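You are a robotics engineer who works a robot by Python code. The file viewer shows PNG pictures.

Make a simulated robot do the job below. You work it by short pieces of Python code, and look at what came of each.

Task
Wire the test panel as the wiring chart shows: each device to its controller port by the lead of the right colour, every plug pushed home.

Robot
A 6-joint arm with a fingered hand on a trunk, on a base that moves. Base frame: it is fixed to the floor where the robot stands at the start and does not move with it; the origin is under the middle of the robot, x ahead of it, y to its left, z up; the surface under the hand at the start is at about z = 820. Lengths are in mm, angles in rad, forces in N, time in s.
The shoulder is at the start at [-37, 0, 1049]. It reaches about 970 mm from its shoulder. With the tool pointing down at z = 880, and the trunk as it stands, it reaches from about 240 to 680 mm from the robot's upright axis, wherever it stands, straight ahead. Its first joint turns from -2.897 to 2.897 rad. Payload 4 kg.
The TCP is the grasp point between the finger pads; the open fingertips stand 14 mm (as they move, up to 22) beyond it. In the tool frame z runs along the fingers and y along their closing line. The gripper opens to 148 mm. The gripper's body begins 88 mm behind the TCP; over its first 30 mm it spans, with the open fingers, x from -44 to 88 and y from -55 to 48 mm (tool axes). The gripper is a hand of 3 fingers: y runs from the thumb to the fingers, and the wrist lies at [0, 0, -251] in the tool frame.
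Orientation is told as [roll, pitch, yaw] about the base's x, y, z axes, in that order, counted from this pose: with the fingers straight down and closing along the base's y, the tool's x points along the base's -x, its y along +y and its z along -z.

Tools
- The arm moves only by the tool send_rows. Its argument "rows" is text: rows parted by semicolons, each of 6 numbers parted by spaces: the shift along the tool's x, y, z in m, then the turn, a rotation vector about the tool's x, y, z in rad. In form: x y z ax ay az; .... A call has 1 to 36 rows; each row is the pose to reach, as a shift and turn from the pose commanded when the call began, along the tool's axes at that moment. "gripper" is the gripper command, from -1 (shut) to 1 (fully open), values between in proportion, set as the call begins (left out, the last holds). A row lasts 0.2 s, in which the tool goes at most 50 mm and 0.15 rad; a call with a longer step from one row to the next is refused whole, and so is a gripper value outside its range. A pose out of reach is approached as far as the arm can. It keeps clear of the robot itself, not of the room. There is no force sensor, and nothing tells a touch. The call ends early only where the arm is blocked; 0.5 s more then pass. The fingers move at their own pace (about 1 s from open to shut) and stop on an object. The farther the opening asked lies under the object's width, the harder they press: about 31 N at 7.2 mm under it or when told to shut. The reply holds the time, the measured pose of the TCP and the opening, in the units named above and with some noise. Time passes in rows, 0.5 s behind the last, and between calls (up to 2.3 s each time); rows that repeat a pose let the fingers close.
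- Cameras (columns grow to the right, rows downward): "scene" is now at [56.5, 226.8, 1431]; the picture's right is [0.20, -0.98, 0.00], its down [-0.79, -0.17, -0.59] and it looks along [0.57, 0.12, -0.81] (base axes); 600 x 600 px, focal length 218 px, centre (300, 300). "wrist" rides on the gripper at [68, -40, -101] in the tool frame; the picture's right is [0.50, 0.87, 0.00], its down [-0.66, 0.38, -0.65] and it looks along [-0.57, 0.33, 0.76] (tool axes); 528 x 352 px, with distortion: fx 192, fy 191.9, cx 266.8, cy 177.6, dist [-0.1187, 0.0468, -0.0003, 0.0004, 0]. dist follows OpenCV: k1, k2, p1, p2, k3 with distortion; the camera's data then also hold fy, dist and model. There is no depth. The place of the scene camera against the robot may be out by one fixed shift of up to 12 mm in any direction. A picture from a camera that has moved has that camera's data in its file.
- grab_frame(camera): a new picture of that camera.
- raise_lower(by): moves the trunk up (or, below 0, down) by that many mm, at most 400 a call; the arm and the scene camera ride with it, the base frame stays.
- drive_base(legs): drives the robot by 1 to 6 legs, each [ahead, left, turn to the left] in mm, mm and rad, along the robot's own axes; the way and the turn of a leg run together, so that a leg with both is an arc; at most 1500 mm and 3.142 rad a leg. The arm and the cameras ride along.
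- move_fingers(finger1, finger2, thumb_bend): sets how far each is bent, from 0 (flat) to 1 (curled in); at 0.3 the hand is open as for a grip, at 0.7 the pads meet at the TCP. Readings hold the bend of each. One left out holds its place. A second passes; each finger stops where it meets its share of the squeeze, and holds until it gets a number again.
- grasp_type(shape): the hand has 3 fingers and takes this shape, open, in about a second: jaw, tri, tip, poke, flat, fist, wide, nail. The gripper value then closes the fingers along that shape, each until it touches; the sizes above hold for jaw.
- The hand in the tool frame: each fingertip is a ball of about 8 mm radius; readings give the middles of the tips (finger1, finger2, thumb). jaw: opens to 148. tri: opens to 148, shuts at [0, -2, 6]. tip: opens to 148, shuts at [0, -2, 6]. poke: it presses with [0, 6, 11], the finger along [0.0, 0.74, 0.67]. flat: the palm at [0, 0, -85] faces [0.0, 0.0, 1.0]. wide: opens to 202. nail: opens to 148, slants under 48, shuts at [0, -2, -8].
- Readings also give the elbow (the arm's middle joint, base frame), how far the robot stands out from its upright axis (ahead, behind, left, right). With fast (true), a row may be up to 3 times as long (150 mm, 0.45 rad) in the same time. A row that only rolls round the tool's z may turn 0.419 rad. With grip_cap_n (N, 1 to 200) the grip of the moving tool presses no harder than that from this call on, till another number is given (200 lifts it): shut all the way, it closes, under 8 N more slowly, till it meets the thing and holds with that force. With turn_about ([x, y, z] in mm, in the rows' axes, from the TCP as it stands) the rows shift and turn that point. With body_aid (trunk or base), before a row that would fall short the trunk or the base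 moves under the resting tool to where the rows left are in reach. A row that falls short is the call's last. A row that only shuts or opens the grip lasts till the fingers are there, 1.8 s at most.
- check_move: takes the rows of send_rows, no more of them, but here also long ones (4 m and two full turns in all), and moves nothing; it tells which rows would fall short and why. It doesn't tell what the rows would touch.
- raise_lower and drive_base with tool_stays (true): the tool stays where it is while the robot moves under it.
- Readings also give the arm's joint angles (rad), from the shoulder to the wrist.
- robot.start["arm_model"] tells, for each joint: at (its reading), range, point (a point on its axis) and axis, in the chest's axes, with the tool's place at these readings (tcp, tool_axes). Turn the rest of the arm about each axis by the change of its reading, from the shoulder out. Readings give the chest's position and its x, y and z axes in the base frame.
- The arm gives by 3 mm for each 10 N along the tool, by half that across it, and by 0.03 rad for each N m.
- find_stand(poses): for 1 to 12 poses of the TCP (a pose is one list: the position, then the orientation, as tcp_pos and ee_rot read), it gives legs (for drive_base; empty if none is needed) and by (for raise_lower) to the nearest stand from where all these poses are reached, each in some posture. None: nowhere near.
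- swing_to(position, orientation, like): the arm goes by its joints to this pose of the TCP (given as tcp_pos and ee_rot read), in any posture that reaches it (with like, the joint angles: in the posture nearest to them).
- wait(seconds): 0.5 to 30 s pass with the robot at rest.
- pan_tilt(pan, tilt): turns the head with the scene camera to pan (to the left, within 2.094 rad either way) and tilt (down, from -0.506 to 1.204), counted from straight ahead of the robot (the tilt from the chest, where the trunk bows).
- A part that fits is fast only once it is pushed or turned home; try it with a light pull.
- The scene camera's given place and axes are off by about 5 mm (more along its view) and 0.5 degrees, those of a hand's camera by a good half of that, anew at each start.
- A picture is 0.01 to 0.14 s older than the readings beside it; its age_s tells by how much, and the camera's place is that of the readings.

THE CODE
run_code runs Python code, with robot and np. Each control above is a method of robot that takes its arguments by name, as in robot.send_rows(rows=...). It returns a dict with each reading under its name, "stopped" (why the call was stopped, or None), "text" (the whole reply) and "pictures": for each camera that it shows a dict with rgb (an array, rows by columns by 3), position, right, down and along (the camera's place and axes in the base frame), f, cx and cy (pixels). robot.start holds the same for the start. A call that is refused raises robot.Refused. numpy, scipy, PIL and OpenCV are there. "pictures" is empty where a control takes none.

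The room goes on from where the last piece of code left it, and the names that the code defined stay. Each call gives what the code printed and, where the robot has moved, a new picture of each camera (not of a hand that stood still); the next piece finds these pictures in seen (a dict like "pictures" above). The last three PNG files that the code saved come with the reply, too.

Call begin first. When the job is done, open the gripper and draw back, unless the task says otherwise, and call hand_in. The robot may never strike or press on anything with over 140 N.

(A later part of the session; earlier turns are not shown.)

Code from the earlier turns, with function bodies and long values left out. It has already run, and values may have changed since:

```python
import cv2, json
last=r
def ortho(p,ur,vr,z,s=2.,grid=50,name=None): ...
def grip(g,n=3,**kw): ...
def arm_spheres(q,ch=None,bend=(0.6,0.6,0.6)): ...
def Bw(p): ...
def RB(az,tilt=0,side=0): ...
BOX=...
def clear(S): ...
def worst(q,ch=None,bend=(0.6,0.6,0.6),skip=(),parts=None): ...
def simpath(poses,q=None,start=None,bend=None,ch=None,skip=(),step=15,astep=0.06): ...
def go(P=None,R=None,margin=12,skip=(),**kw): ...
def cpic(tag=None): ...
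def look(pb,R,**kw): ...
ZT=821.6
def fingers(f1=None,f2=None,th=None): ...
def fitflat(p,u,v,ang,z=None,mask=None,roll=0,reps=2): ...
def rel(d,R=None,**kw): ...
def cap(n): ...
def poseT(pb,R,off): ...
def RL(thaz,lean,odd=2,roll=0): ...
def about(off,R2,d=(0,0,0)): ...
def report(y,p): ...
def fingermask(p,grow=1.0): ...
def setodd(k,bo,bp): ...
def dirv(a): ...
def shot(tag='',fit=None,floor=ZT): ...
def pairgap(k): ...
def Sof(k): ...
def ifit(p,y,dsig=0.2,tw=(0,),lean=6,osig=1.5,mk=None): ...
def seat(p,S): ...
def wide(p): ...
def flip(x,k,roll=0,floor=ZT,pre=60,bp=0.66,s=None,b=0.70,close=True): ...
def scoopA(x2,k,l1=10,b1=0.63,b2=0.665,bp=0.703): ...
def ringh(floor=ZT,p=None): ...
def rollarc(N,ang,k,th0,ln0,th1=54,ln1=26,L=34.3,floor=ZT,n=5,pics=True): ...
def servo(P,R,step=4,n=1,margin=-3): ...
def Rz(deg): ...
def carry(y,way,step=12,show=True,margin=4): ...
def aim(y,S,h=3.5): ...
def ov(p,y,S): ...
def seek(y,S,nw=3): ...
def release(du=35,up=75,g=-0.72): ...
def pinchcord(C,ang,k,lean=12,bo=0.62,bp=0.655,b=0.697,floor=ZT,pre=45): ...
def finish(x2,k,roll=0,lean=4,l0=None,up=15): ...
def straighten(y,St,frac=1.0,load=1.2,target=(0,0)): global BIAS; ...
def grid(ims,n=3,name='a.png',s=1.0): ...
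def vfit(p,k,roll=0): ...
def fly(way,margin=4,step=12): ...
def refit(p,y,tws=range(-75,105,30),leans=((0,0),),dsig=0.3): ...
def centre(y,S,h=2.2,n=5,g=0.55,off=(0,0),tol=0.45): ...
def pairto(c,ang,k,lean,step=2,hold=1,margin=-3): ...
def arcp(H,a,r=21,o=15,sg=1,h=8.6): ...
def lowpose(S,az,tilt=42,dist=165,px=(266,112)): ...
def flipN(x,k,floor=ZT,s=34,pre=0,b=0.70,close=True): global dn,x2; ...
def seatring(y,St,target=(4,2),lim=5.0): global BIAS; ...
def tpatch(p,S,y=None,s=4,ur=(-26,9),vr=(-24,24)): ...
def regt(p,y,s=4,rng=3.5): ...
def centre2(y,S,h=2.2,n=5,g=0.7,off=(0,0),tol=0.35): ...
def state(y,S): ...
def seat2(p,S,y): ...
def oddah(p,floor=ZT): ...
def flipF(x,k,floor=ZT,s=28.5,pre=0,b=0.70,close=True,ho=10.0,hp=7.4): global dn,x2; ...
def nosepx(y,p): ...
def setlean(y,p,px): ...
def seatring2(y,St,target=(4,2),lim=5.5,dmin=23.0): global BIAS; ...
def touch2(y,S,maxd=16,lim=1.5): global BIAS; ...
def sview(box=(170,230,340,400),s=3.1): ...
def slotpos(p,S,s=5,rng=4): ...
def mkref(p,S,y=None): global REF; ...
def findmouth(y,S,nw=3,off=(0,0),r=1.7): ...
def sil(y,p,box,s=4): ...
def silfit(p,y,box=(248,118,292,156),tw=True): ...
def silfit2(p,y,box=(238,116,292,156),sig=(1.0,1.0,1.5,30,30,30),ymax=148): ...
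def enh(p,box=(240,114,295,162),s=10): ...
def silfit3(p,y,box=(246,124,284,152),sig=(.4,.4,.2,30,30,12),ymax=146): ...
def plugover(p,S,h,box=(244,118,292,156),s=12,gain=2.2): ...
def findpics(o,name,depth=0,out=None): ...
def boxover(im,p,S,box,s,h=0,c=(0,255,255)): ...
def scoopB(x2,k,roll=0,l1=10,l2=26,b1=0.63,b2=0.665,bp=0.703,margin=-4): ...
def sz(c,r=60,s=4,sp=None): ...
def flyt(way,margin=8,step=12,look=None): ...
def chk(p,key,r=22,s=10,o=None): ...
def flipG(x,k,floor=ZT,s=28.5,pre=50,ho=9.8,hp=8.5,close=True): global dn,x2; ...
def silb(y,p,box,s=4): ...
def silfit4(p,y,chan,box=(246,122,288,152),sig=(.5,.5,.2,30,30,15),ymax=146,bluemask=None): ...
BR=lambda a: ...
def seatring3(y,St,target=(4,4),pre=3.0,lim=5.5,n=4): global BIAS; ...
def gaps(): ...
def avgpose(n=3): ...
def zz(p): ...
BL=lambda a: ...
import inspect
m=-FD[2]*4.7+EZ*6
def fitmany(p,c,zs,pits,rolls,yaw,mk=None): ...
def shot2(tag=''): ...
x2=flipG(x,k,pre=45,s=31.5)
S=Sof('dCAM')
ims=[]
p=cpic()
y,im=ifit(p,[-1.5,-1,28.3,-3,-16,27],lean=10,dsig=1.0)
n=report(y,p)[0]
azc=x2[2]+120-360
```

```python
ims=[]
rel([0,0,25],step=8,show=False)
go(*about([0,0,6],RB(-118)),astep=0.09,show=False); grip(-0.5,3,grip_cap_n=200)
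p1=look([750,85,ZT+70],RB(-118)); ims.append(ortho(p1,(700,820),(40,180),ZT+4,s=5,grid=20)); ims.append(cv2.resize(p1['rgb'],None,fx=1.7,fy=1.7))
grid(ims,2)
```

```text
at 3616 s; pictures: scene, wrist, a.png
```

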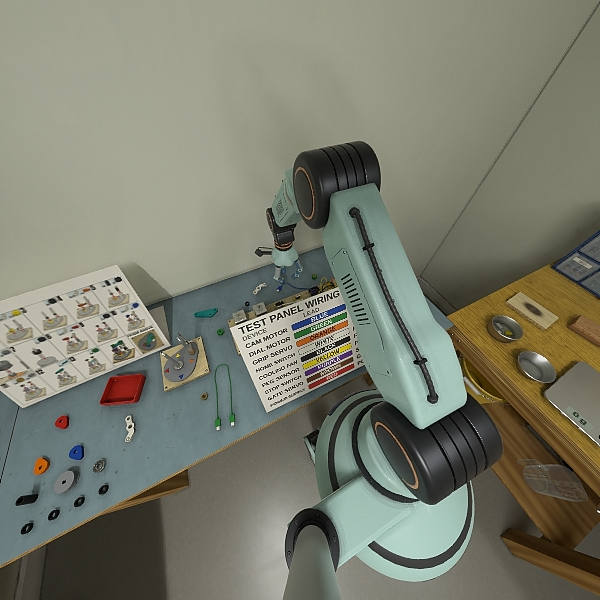

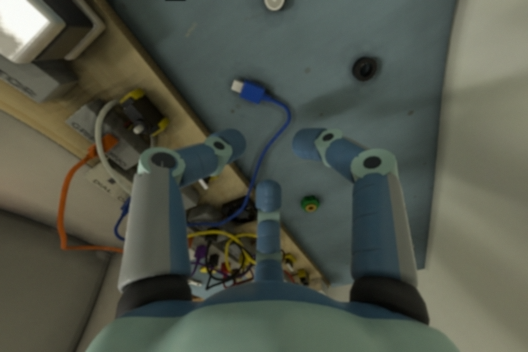

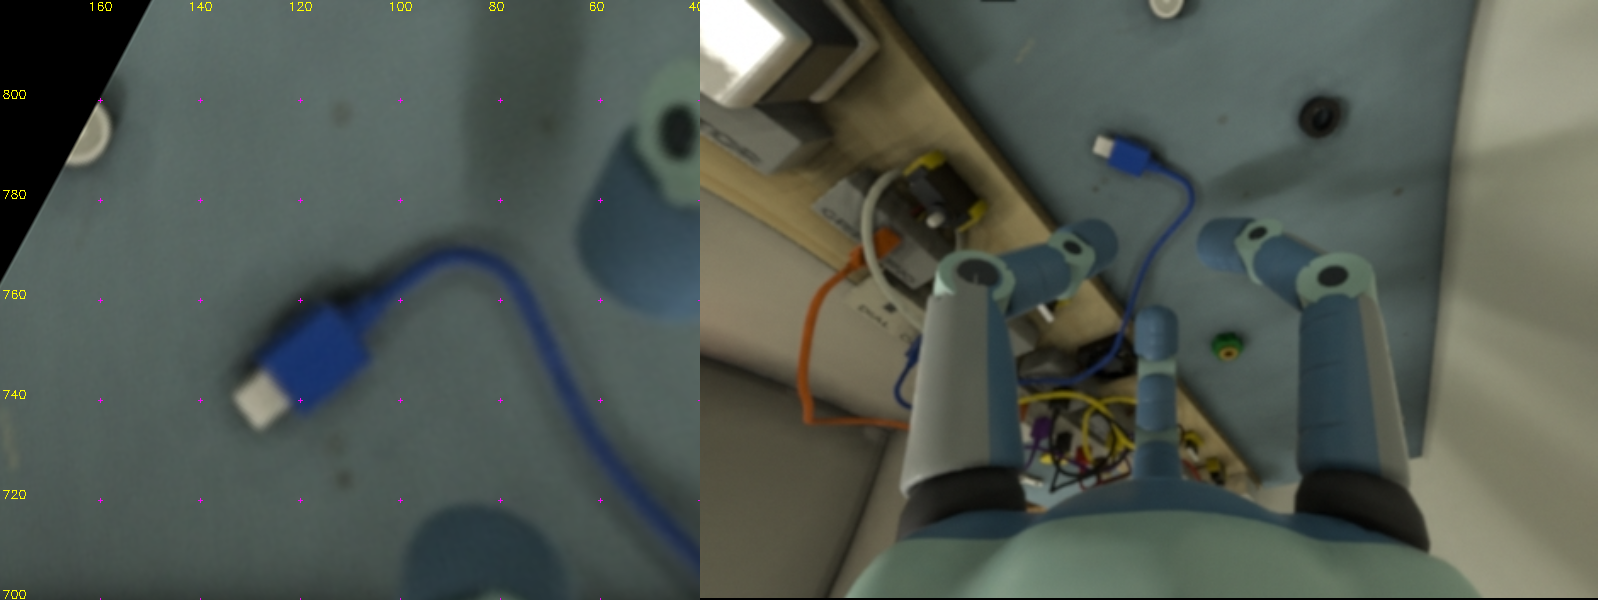

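```python
ims=[]
x,e,im=fitflat(p1,744,123,127,mask=fingermask(p1),reps=4); print(x,e)
x2=flipG(x,2,pre=45,s=31.5); print(gaps())
grid(ims,3)
```

```text
[743.  125.  129.1] 5.067524897208012
fit [743.7 124.3 129.7] 5.0
s [ 9.6  9.4 11.7] [0.66, 0.66, 0.56] [743.7 125.5 825.8 120.  -14.8  -2.3]
[ 7.1  0.5 11.7]
s2 [ 9.6  9.4 11.7] [0.66, 0.66, 0.56] [743.3 125.8 825.9 129.9   5.1  -7.2]
[ 7.2  0.3 11.7]
68 gap 22.0 [ 9.5 10.  10.1] [0.68, 0.68, 0.58] [742.9 125.3 825.9 113.9 -19.5  -2.1]
70 gap 17.0 [ 8.6  8.7 10.9] [0.68, 0.69, 0.57] [742.5 124.3 825.8 130.8  13.7  -3.9]
(array([17. , 39.6, 40.1]), [0.68, 0.69, 0.57])
at 3627 s; pictures: scene, wrist, a.png
```

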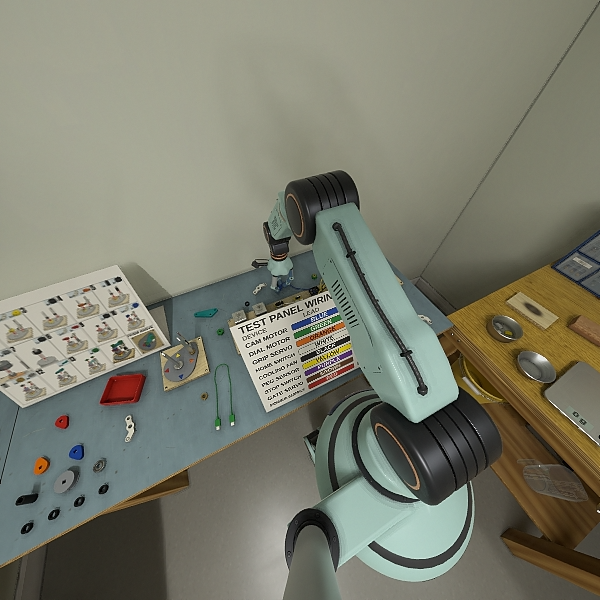

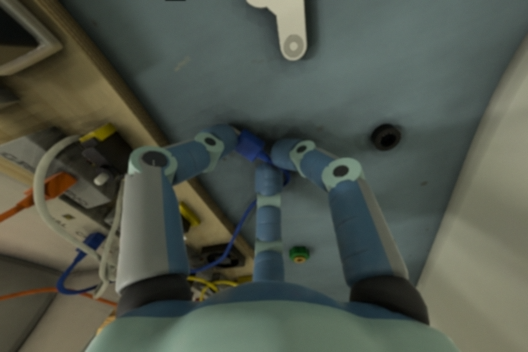

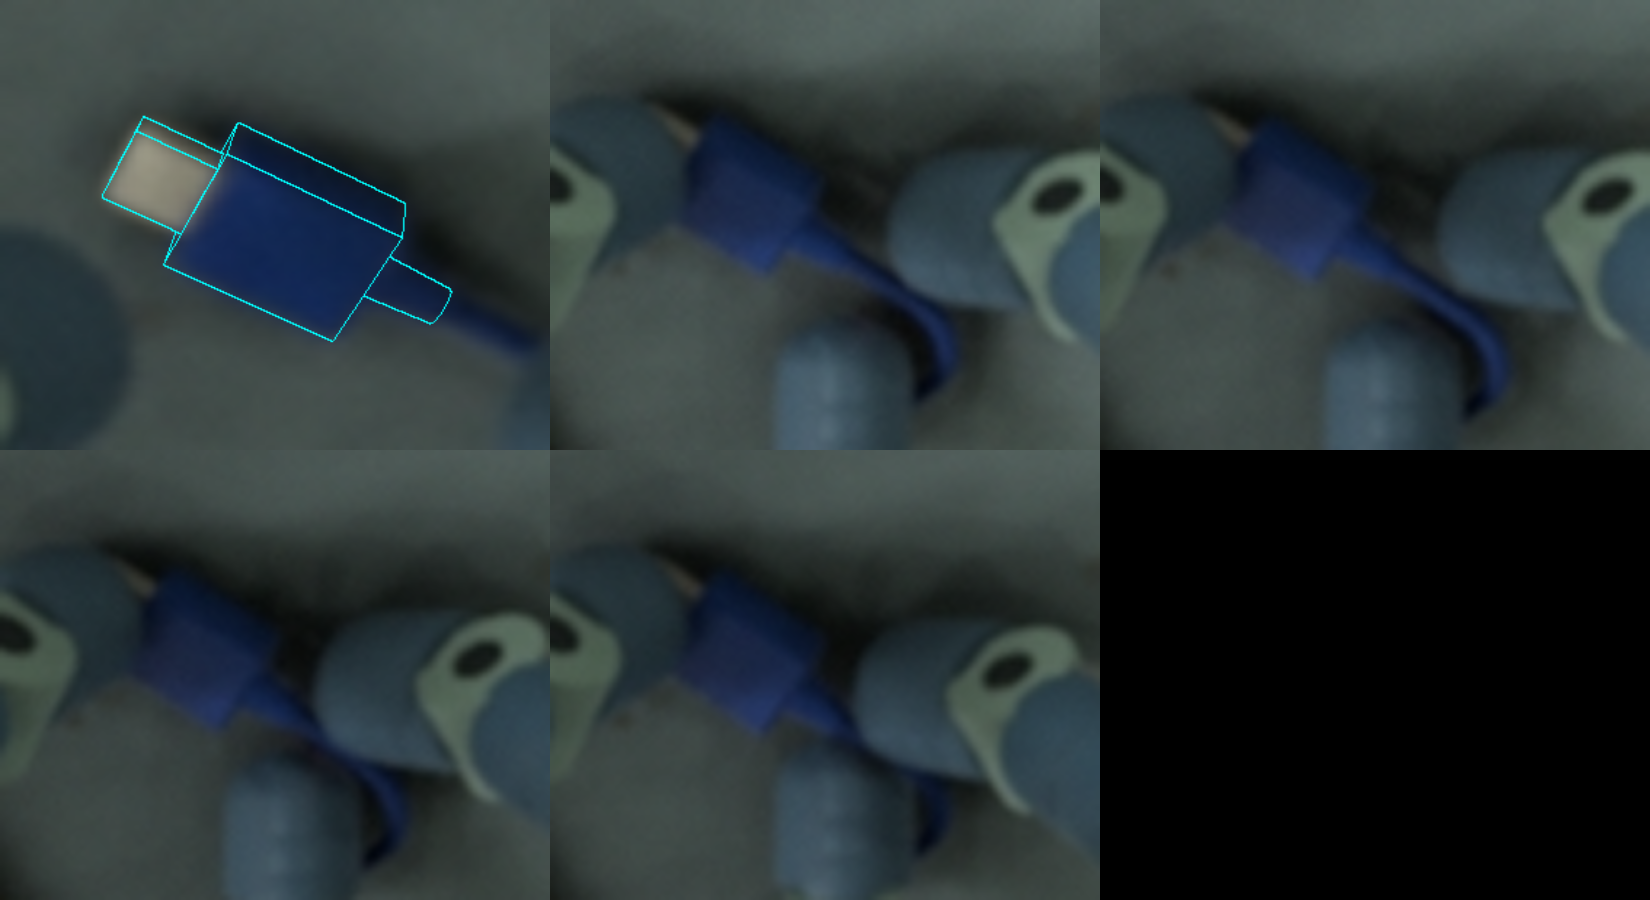

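```python
ims=[]
setodd(2,None,0.66); dn=Bw(dirv(x2[2]))
rel(dn*1.2+[0,0,-1.6],step=0.7,hold=2,show=False); p=shot('s3',fit=[*x2[:2],0,x2[2]]); print(oddah(p,ZT))
grid(ims,3)
```

```text
s3 [ 8.5  7.7 10.5] [0.66, 0.66, 0.54] [744.9 119.  825.9 122.3  -4.9  -2.7]
[11.6  0.9 10.5]
at 3630 s; pictures: scene, wrist, a.png
```

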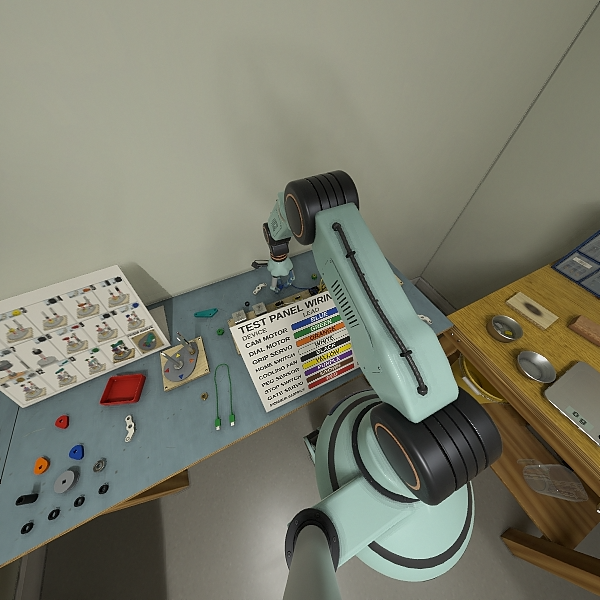

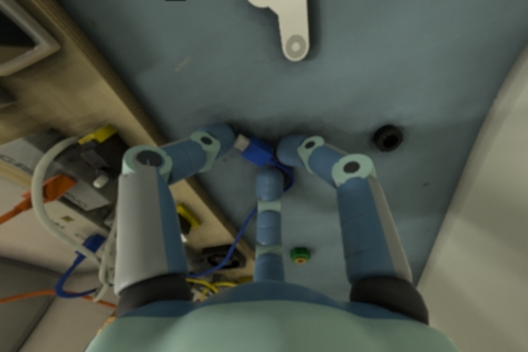

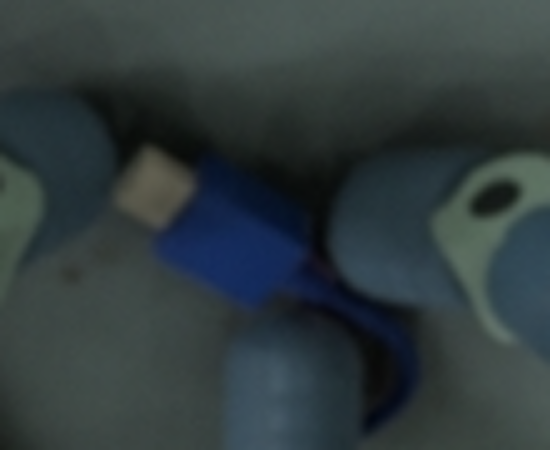

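```python
ims=[]
setodd(2,0.53,0.64); rel([0,0,32],step=6,hold=2,show=False); p=cpic()
x,e,im=fitflat(p,747,119,128,mask=fingermask(p),reps=4); print(x,e)
x2=flipG(x,2,pre=0,s=31.0,hp=8.0,close=False); print(gaps())
grid(ims,3)
```

```text
[745.9 118.1 124.9] 5.604340572066464
fit [744.8 117.7 123. ] 4.8
s [ 7.7  7.4 10. ] [0.66, 0.66, 0.57] [744.3 121.2 826.   95.  -29.4   1.7]
[ 7.8 -0.8 10. ]
(array([26.4, 42.8, 41.9]), [0.66, 0.66, 0.57])
at 3639 s; pictures: scene, wrist, a.png
```

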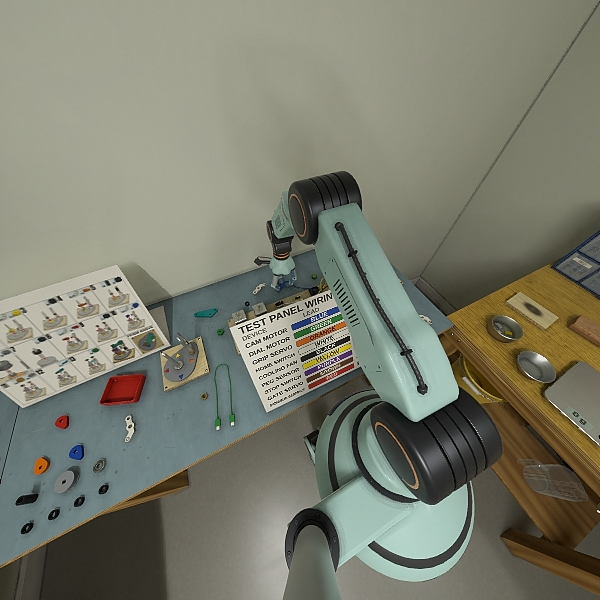

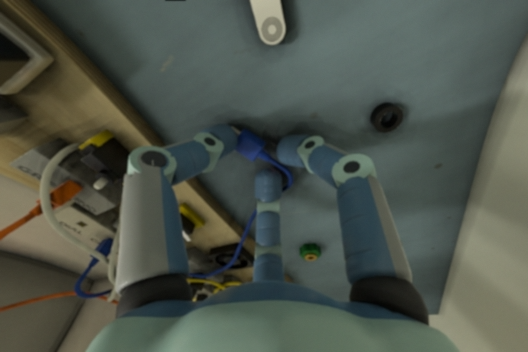

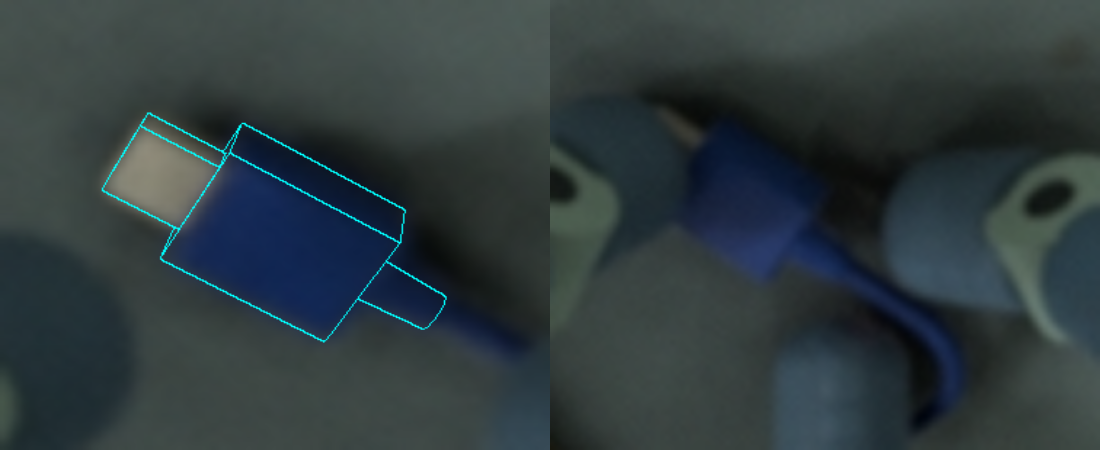

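```python
ims=[]
setodd(2,None,0.68); p=shot('68 gap %s'%pairgap(2))
setodd(2,None,0.70); p=shot('70 gap %s'%pairgap(2))
grid(ims,3)
```

```text
68 gap 19.7 [7.8 9.1 9.8] [0.68, 0.68, 0.57] 
70 gap 15.2 [ 8.5  7.6 11.6] [0.7, 0.69, 0.54]
at 3642 s; pictures: scene, wrist, a.png
```

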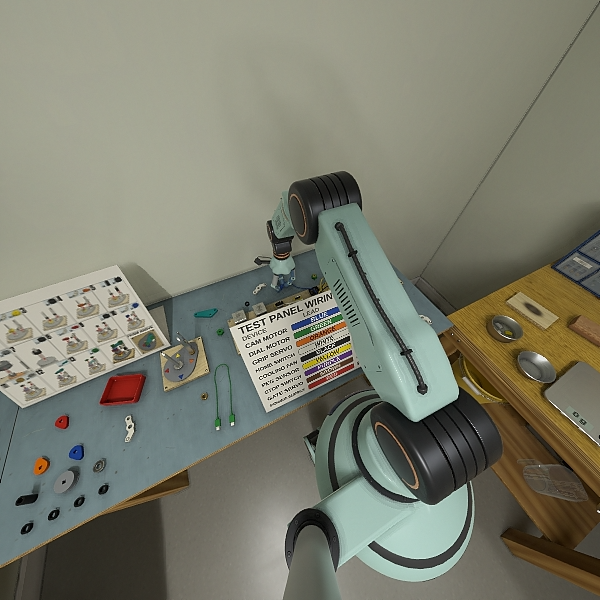

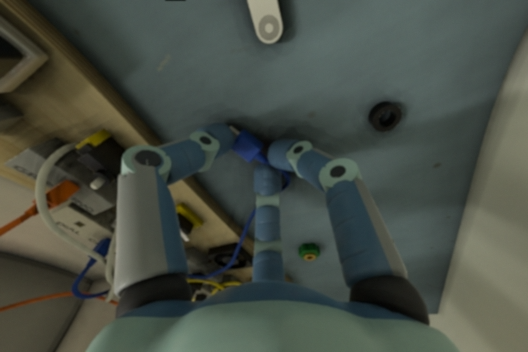

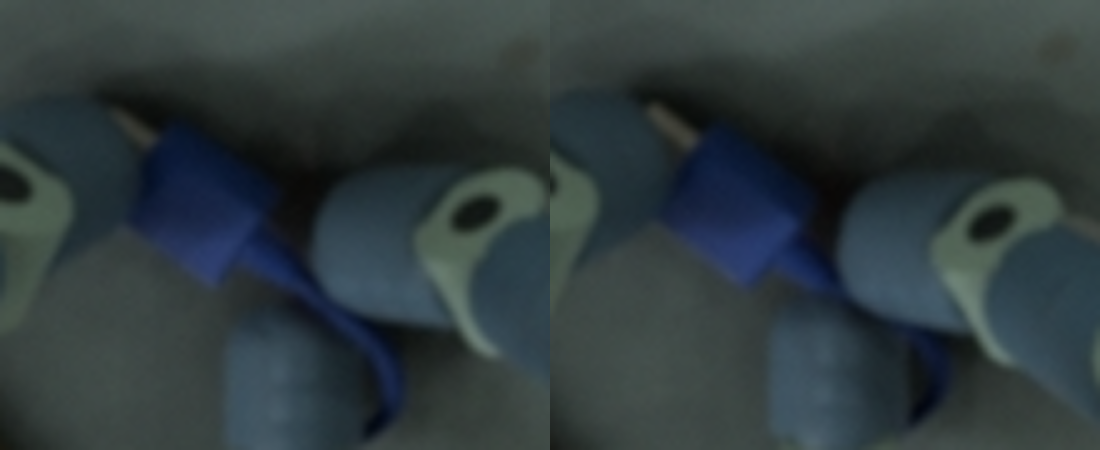

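```python
ims=[]
setodd(2,None,0.665); p=shot('665')
setodd(2,0.585,None); p=shot('th585')
setodd(2,None,0.68); p=shot('68 gap %s'%pairgap(2))
grid(ims,3)
```

```text
665 [ 8.5  9.1 12.6] [0.67, 0.67, 0.53] 
th585 [ 8.2  8.2 11.2] [0.66, 0.67, 0.57] 
68 gap 21.3 [8.4 7.4 9.9] [0.68, 0.68, 0.58]
at 3646 s; pictures: scene, wrist, a.png
```

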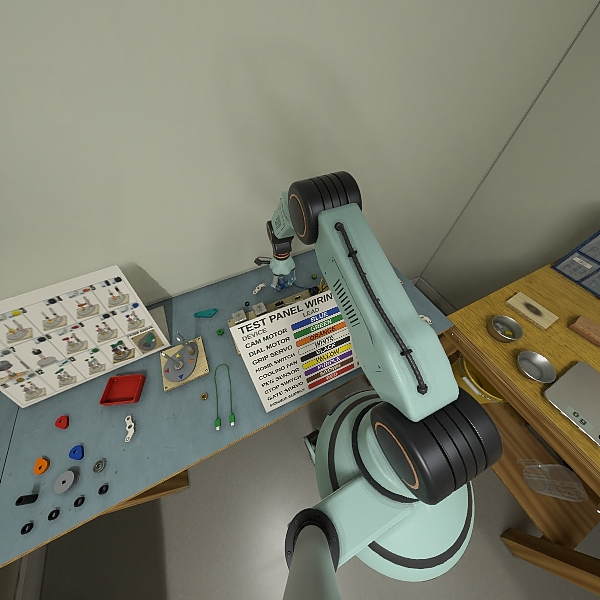

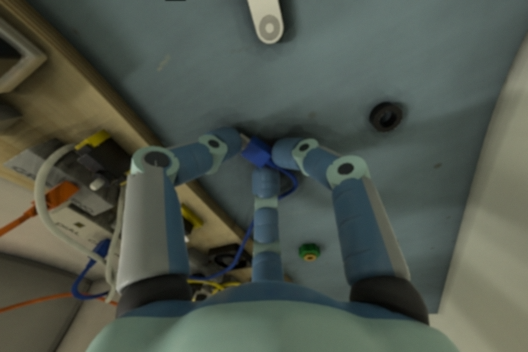

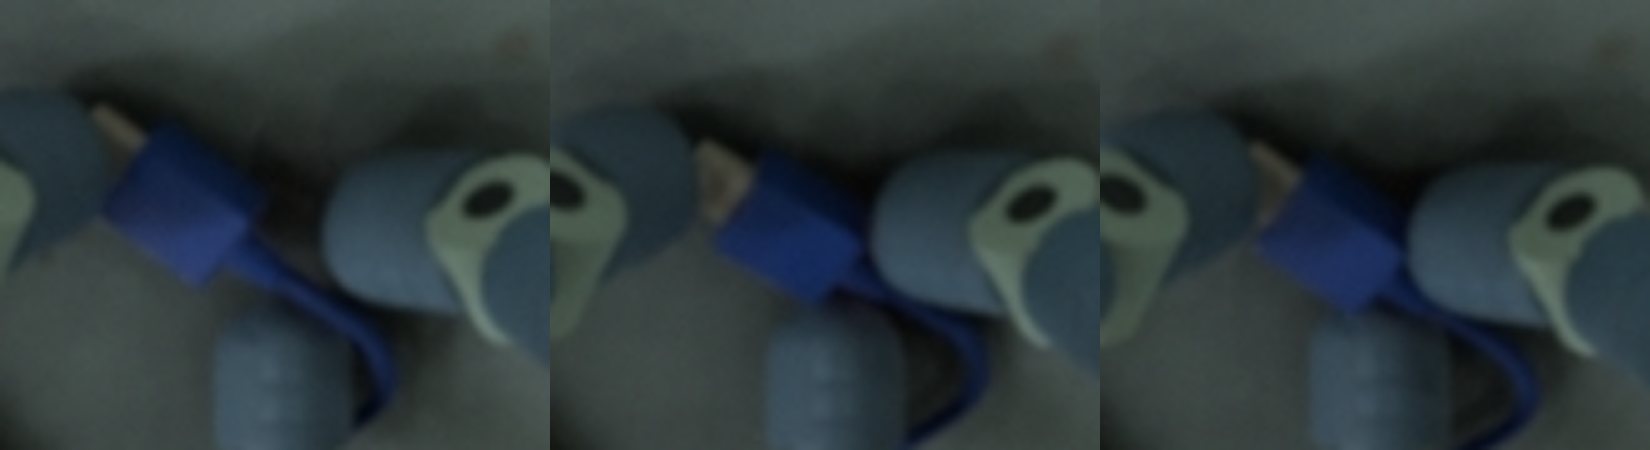

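```python
ims=[]
setodd(2,0.55,0.64); rel([0,0,32],step=6,hold=2,show=False); p=cpic()
x,e,im=fitflat(p,748,112,125,mask=fingermask(p),reps=4); print(x,e)
x2=flipG(x,2,pre=0,s=28.5,hp=8.3,close=False); print(gaps())
grid(ims,3)
```

```text
[749.9 112.3 120.7] 4.960473155654065
fit [749.9 112.  120.5] 5.1
s [ 8.6  9.4 10.9] [0.66, 0.66, 0.58] [750.7 110.9 825.9 106.3 -23.   -5. ]
[ 7.7 -0.9 10.9]
(array([26.4, 40.2, 39.8]), [0.66, 0.66, 0.58])
at 3656 s; pictures: scene, wrist, a.png
```

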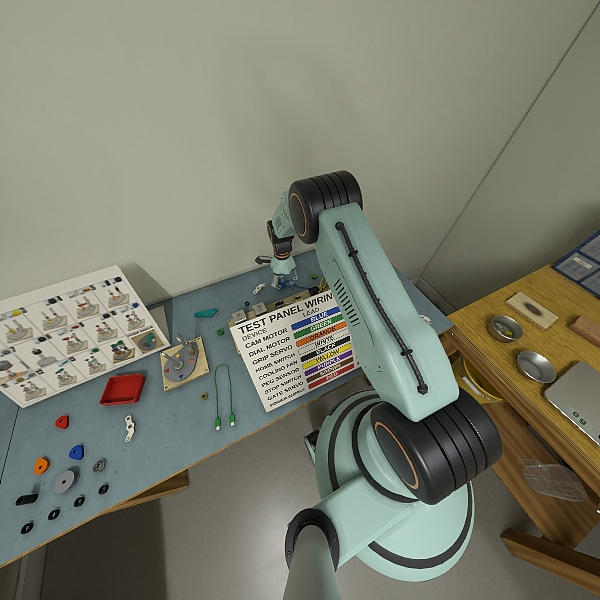

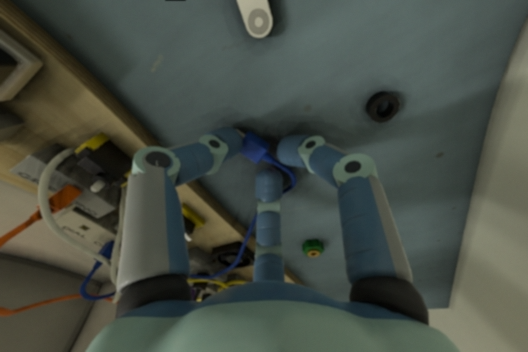

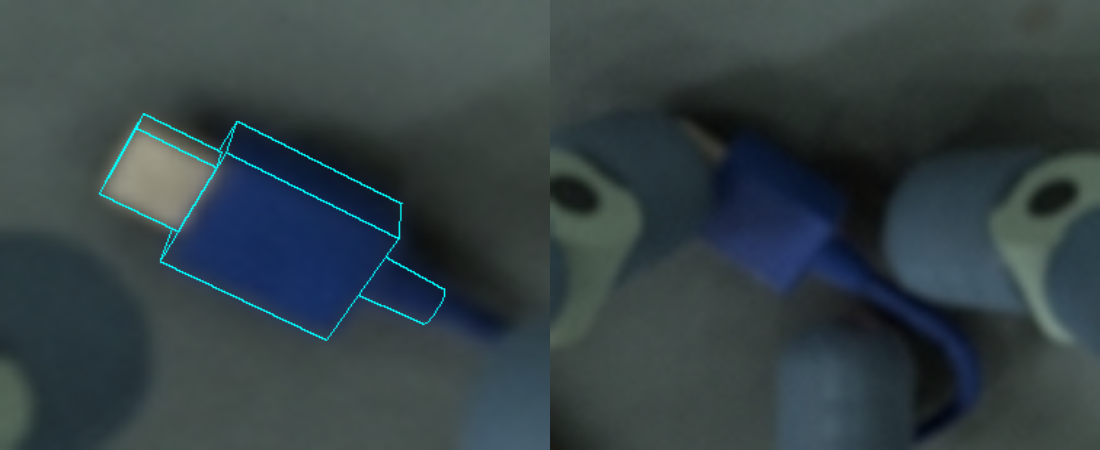

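```python
ims=[]
dn=Bw(dirv(x2[2]))
rel(dn*2+[0,0,-0.4],step=0.7,hold=1,show=False); p=shot('f2')
rel(dn*3,step=1,hold=1,show=False); p=shot('f5')
rel(dn*4,step=1,hold=2,show=False); p=shot('f9')
grid(ims,3)
```

```text
f2 [7.2 7.9 9. ] [0.66, 0.66, 0.58] 
f5 [6.8 6.7 9.8] [0.66, 0.66, 0.56] 
f9 [7.6 8.5 9.1] [0.66, 0.66, 0.58]
at 3661 s; pictures: scene, wrist, a.png
```

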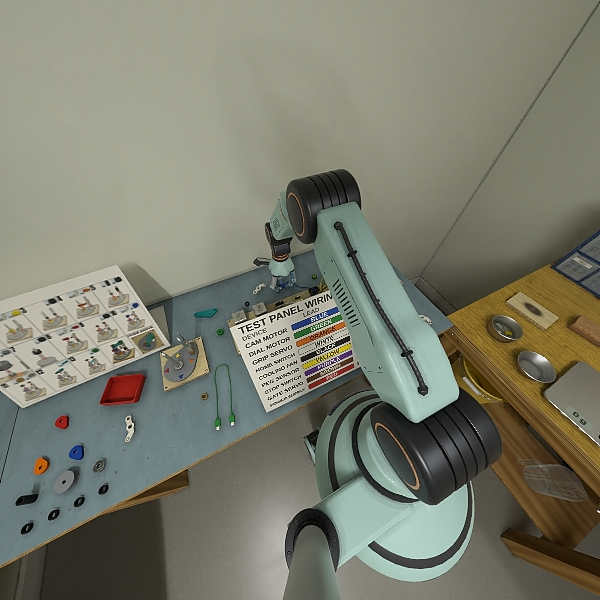

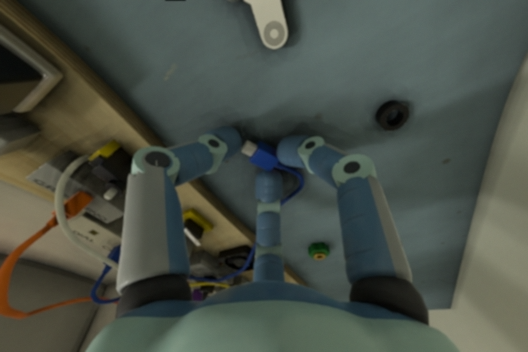

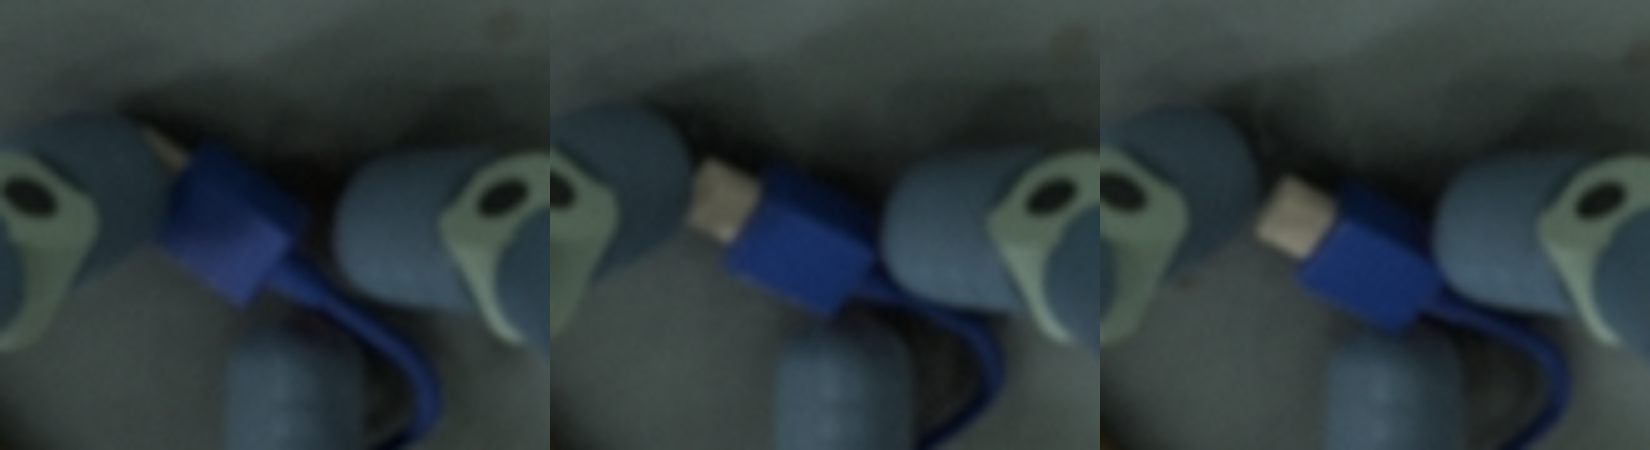

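```python
ims=[]
rel([0,0,1.0],step=1,show=False); setodd(2,0.53,0.67)
rel(Bw(dirv(105))*15,step=3,hold=1,show=False); p=shot2('p15')
rel(Bw(dirv(95))*18,step=3,hold=2,show=False); p=shot2('p33')
setodd(2,0.53,0.64); rel([0,0,34],step=6,hold=2,show=False); p=cpic()
ims.append(ortho(p,(700,810),(70,190),ZT+4,s=5,grid=20))
grid(ims,3)
```

```text
p15 [7.  7.2 8.7] [0.67, 0.67, 0.53]
p33 [6.5 6.6 8.2] [0.67, 0.67, 0.53]
at 3669 s; pictures: scene, wrist, a.png
```

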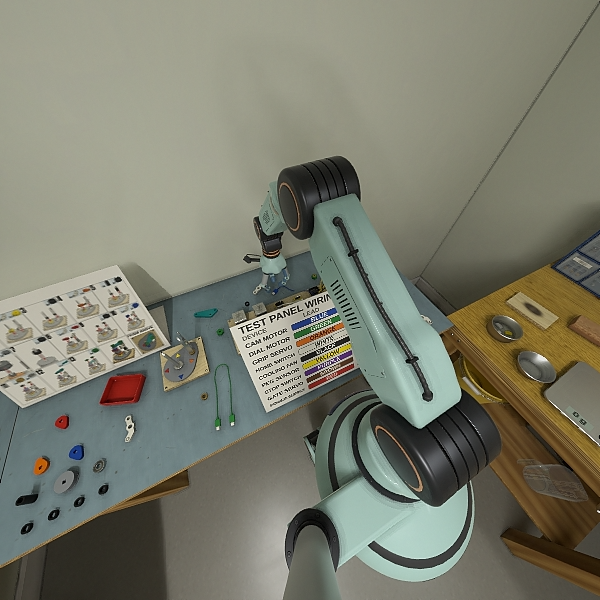

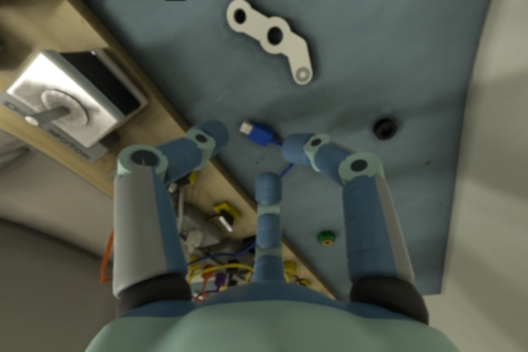

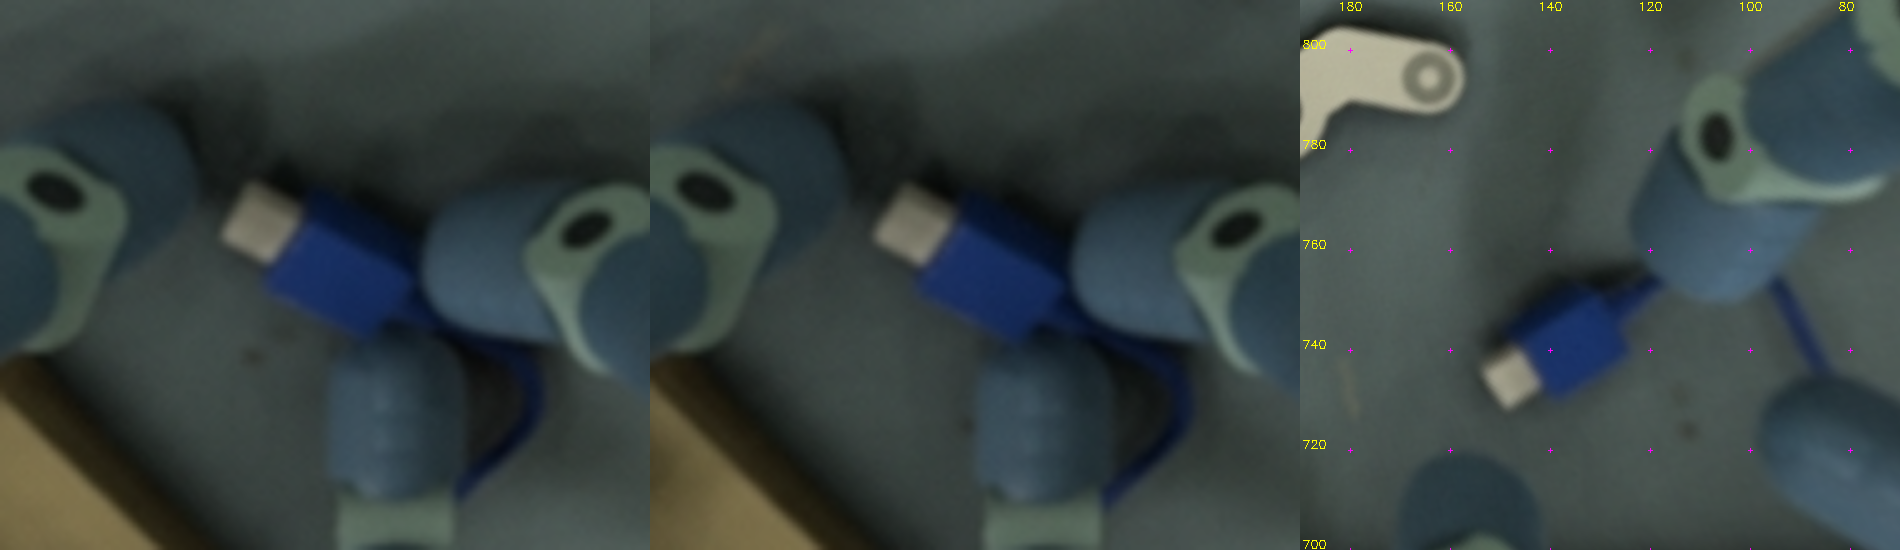

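```python
ims=[]
x,e,im=fitflat(p,737,144,122,mask=fingermask(p),reps=4); print(x,e)
x2=flipG(x,2,pre=0,s=29.5,hp=8.3,close=False); print(gaps())
grid(ims,3)
```

```text
[737.3 144.5 122.5] 4.460491260631019
fit [737.9 144.6 120.6] 5.2
s [ 8.3  9.  10.6] [0.66, 0.66, 0.57] [737.  142.6 825.8 127.8  13.1  -6.4]
[ 8.4  0.2 10.6]
(array([27.6, 41. , 42.4]), [0.66, 0.66, 0.57])
at 3675 s; pictures: scene, wrist, a.png
```

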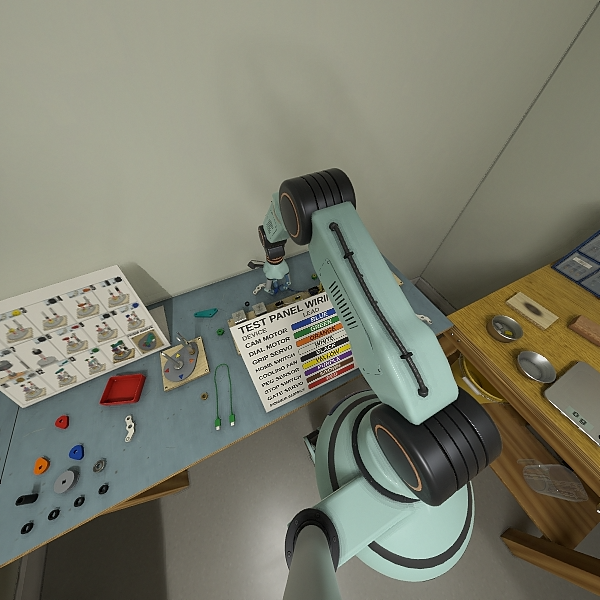

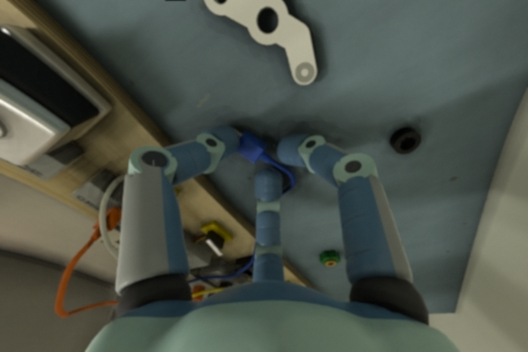

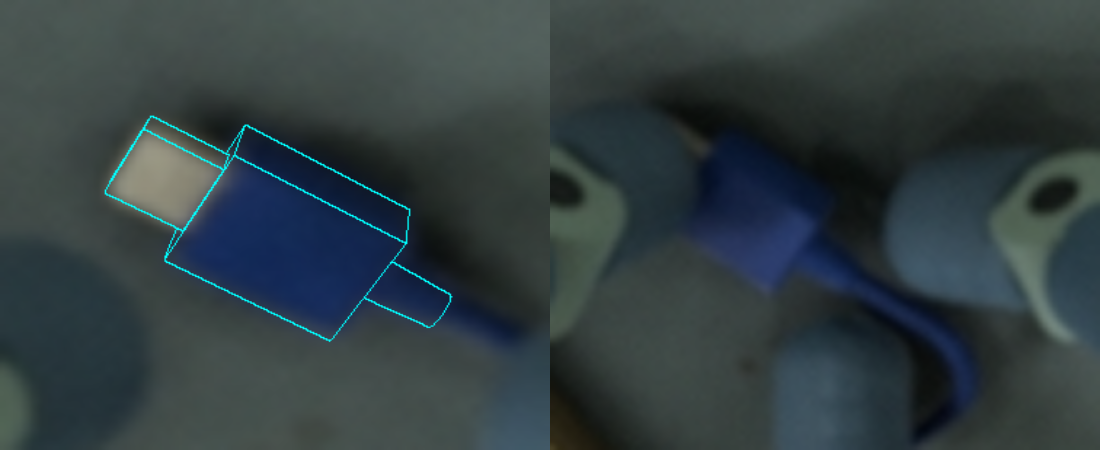

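```python
ims=[]
dn=Bw(dirv(x2[2]))
rel(dn*0.8+[0,0,-0.7],step=0.7,hold=1,show=False); p=shot('f1')
setodd(2,None,0.68); p=shot('68 gap %s'%pairgap(2))
setodd(2,None,0.70); p=shot('70 gap %s'%pairgap(2))
grid(ims,3)
```

```text
f1 [ 7.6  8.3 10.3] [0.66, 0.66, 0.58] 
68 gap 19.9 [7.9 8.1 9.8] [0.68, 0.68, 0.57] 
70 gap 16.5 [7.1 7.4 7.2] [0.69, 0.69, 0.59]
at 3679 s; pictures: scene, wrist, a.png
```

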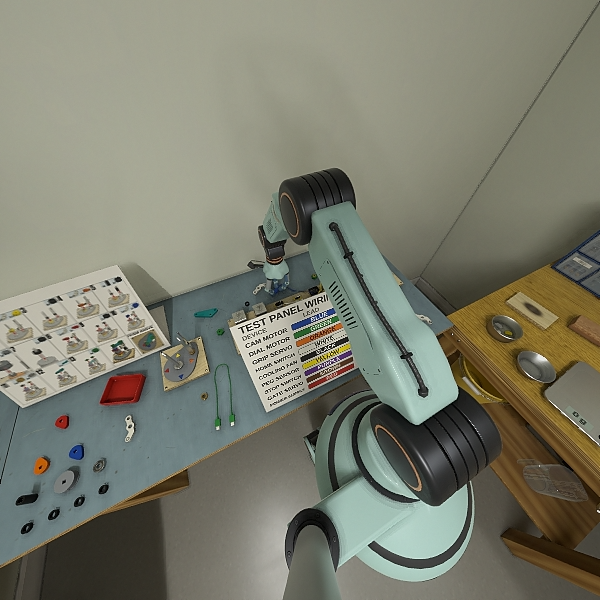

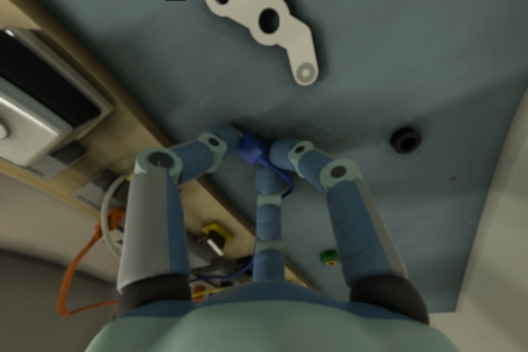

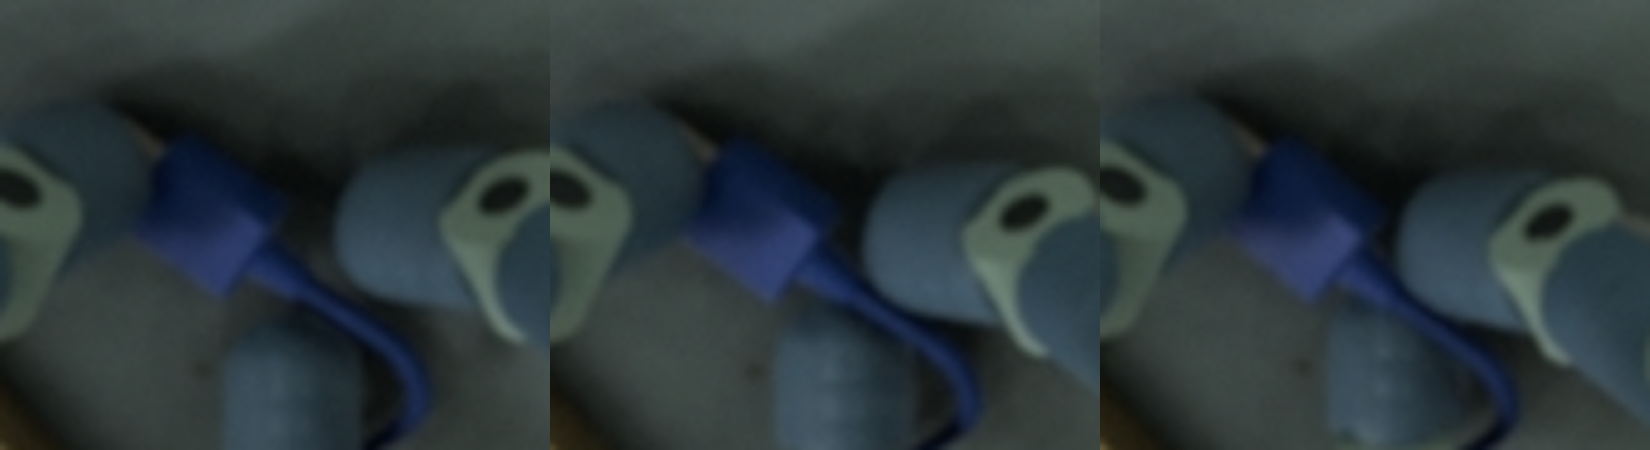

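```python
ims=[]
go(*about(m,RL(x2[2],10,2,0),(0,0,2)),astep=0.04,step=2,hold=1,show=False,margin=-4,skip=('table',)); setodd(2,0.56,0.704); shot('10 gap %s'%pairgap(2))
go(*about(m,RL(x2[2],28,2,0),(0,0,4)),astep=0.05,step=2,hold=1,show=False,margin=3,skip=('table',)); shot('28')
for b in (0.58,0.60,0.615):
    setodd(2,b,None); shot(str(b))
print(gaps())
grid(ims,3)
```

```text
10 gap 14.3 [ 8.4  7.9 14.5] [0.7, 0.7, 0.56] 
28 [14.1 13.5 32.2] [0.7, 0.7, 0.56] 
0.58 [14.1 13.4 30.7] [0.7, 0.7, 0.57] 
0.6 [14.  13.4 28.8] [0.7, 0.7, 0.6] 
0.615 [14.1 13.4 27.3] [0.7, 0.7, 0.61] 
(array([14.3, 30.3, 29.5]), [0.7, 0.7, 0.61])
at 3686 s; pictures: scene, wrist, a.png
```

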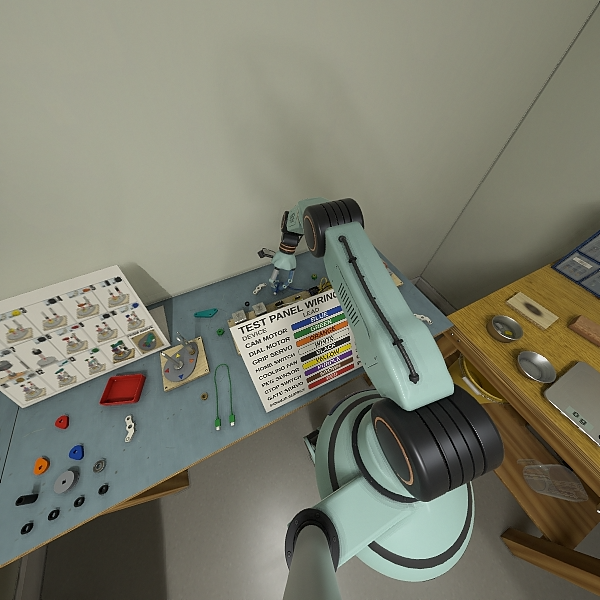

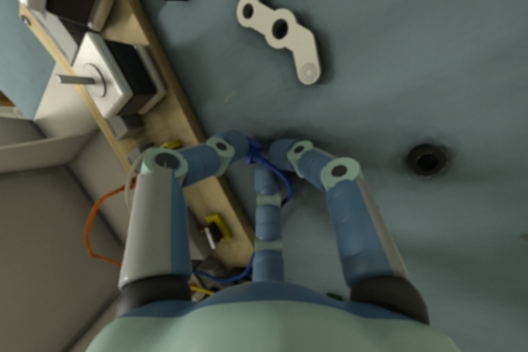

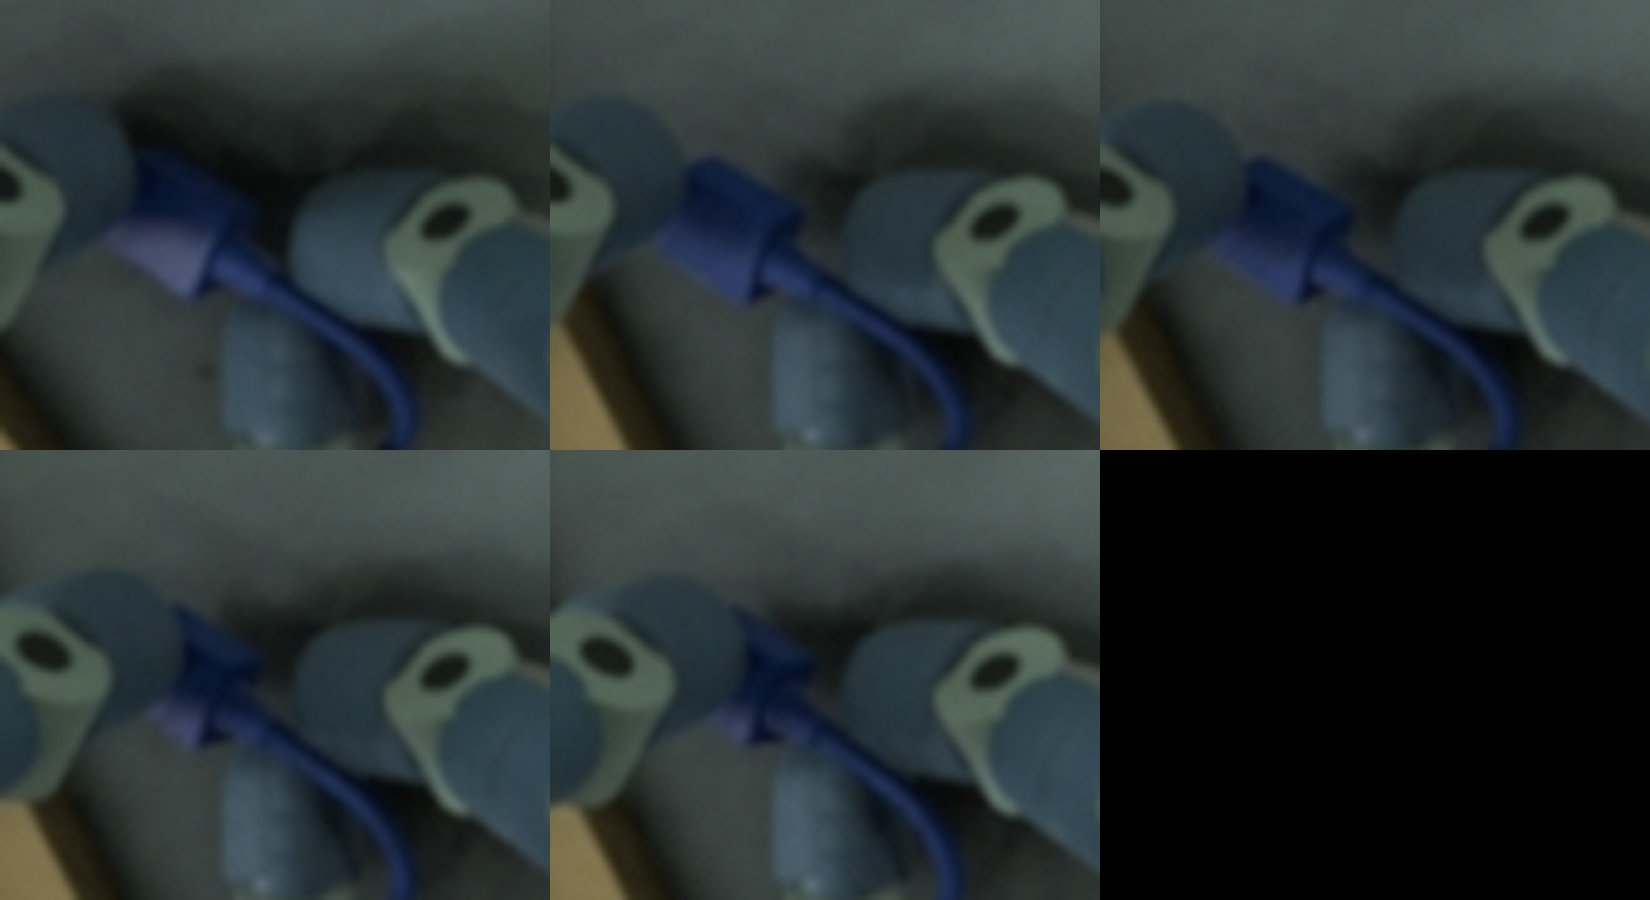

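```python
ims=[]
setodd(2,0.635,None); shot('635')
rel(dn*2+[0,0,5],step=2,show=False); setodd(2,0.65,None); shot('65')
rel(dn*3+[0,0,6],step=2,show=False); setodd(2,0.668,None); p=shot('668')
print(gaps())
y=refit(p,[0,0,29,-3,-25,0],tws=range(-45,60,15),leans=((0,0),(0,-12)),dsig=2)
grid(ims,4)
```

```text
635 [14.1 13.4 25.4] [0.7, 0.7, 0.63] 
65 [17.9 17.2 27.3] [0.7, 0.7, 0.65] 
668 [24.7 24.1 33.2] [0.7, 0.7, 0.66] 
(array([14.3, 19.7, 19.1]), [0.7, 0.7, 0.66])
(np.float64(2.1), [-0.5, 0.6, 28.4, -17.0, -14.3, 13.6])
(np.float64(2.1), [-0.3, 0.5, 28.5, -15.5, -12.5, 19.9])
(np.float64(2.1), [-0.5, 0.2, 28.7, -16.9, -22.1, 5.7])
(np.float64(2.8), [-0.4, -0.0, 28.6, -17.5, -22.1, 7.2])
(array([727.2, 143.2, 821.9]), 'lean u,v', array([-33. ,  23.8]), 'yaw', np.float64(29.6))
at 3690 s; pictures: scene, wrist
```

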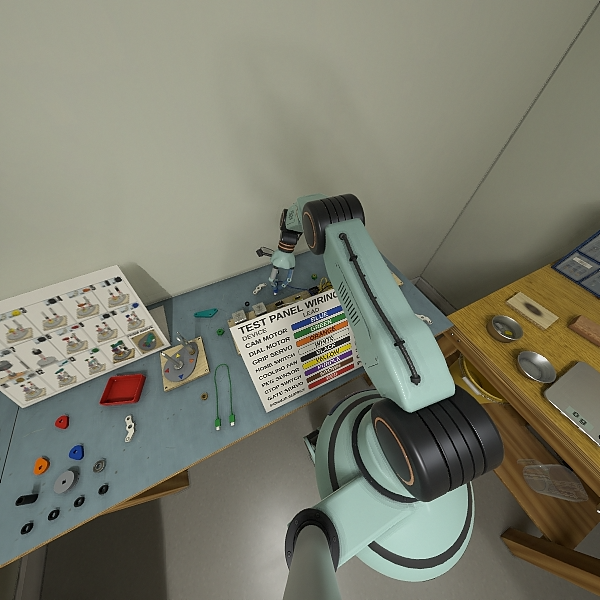

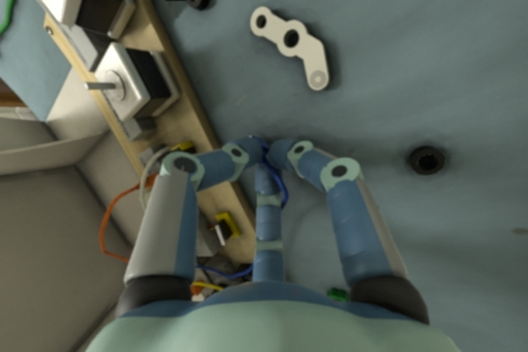

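```python
grid(ims,2)
```

```text
at 3690 s; pictures: a.png
```

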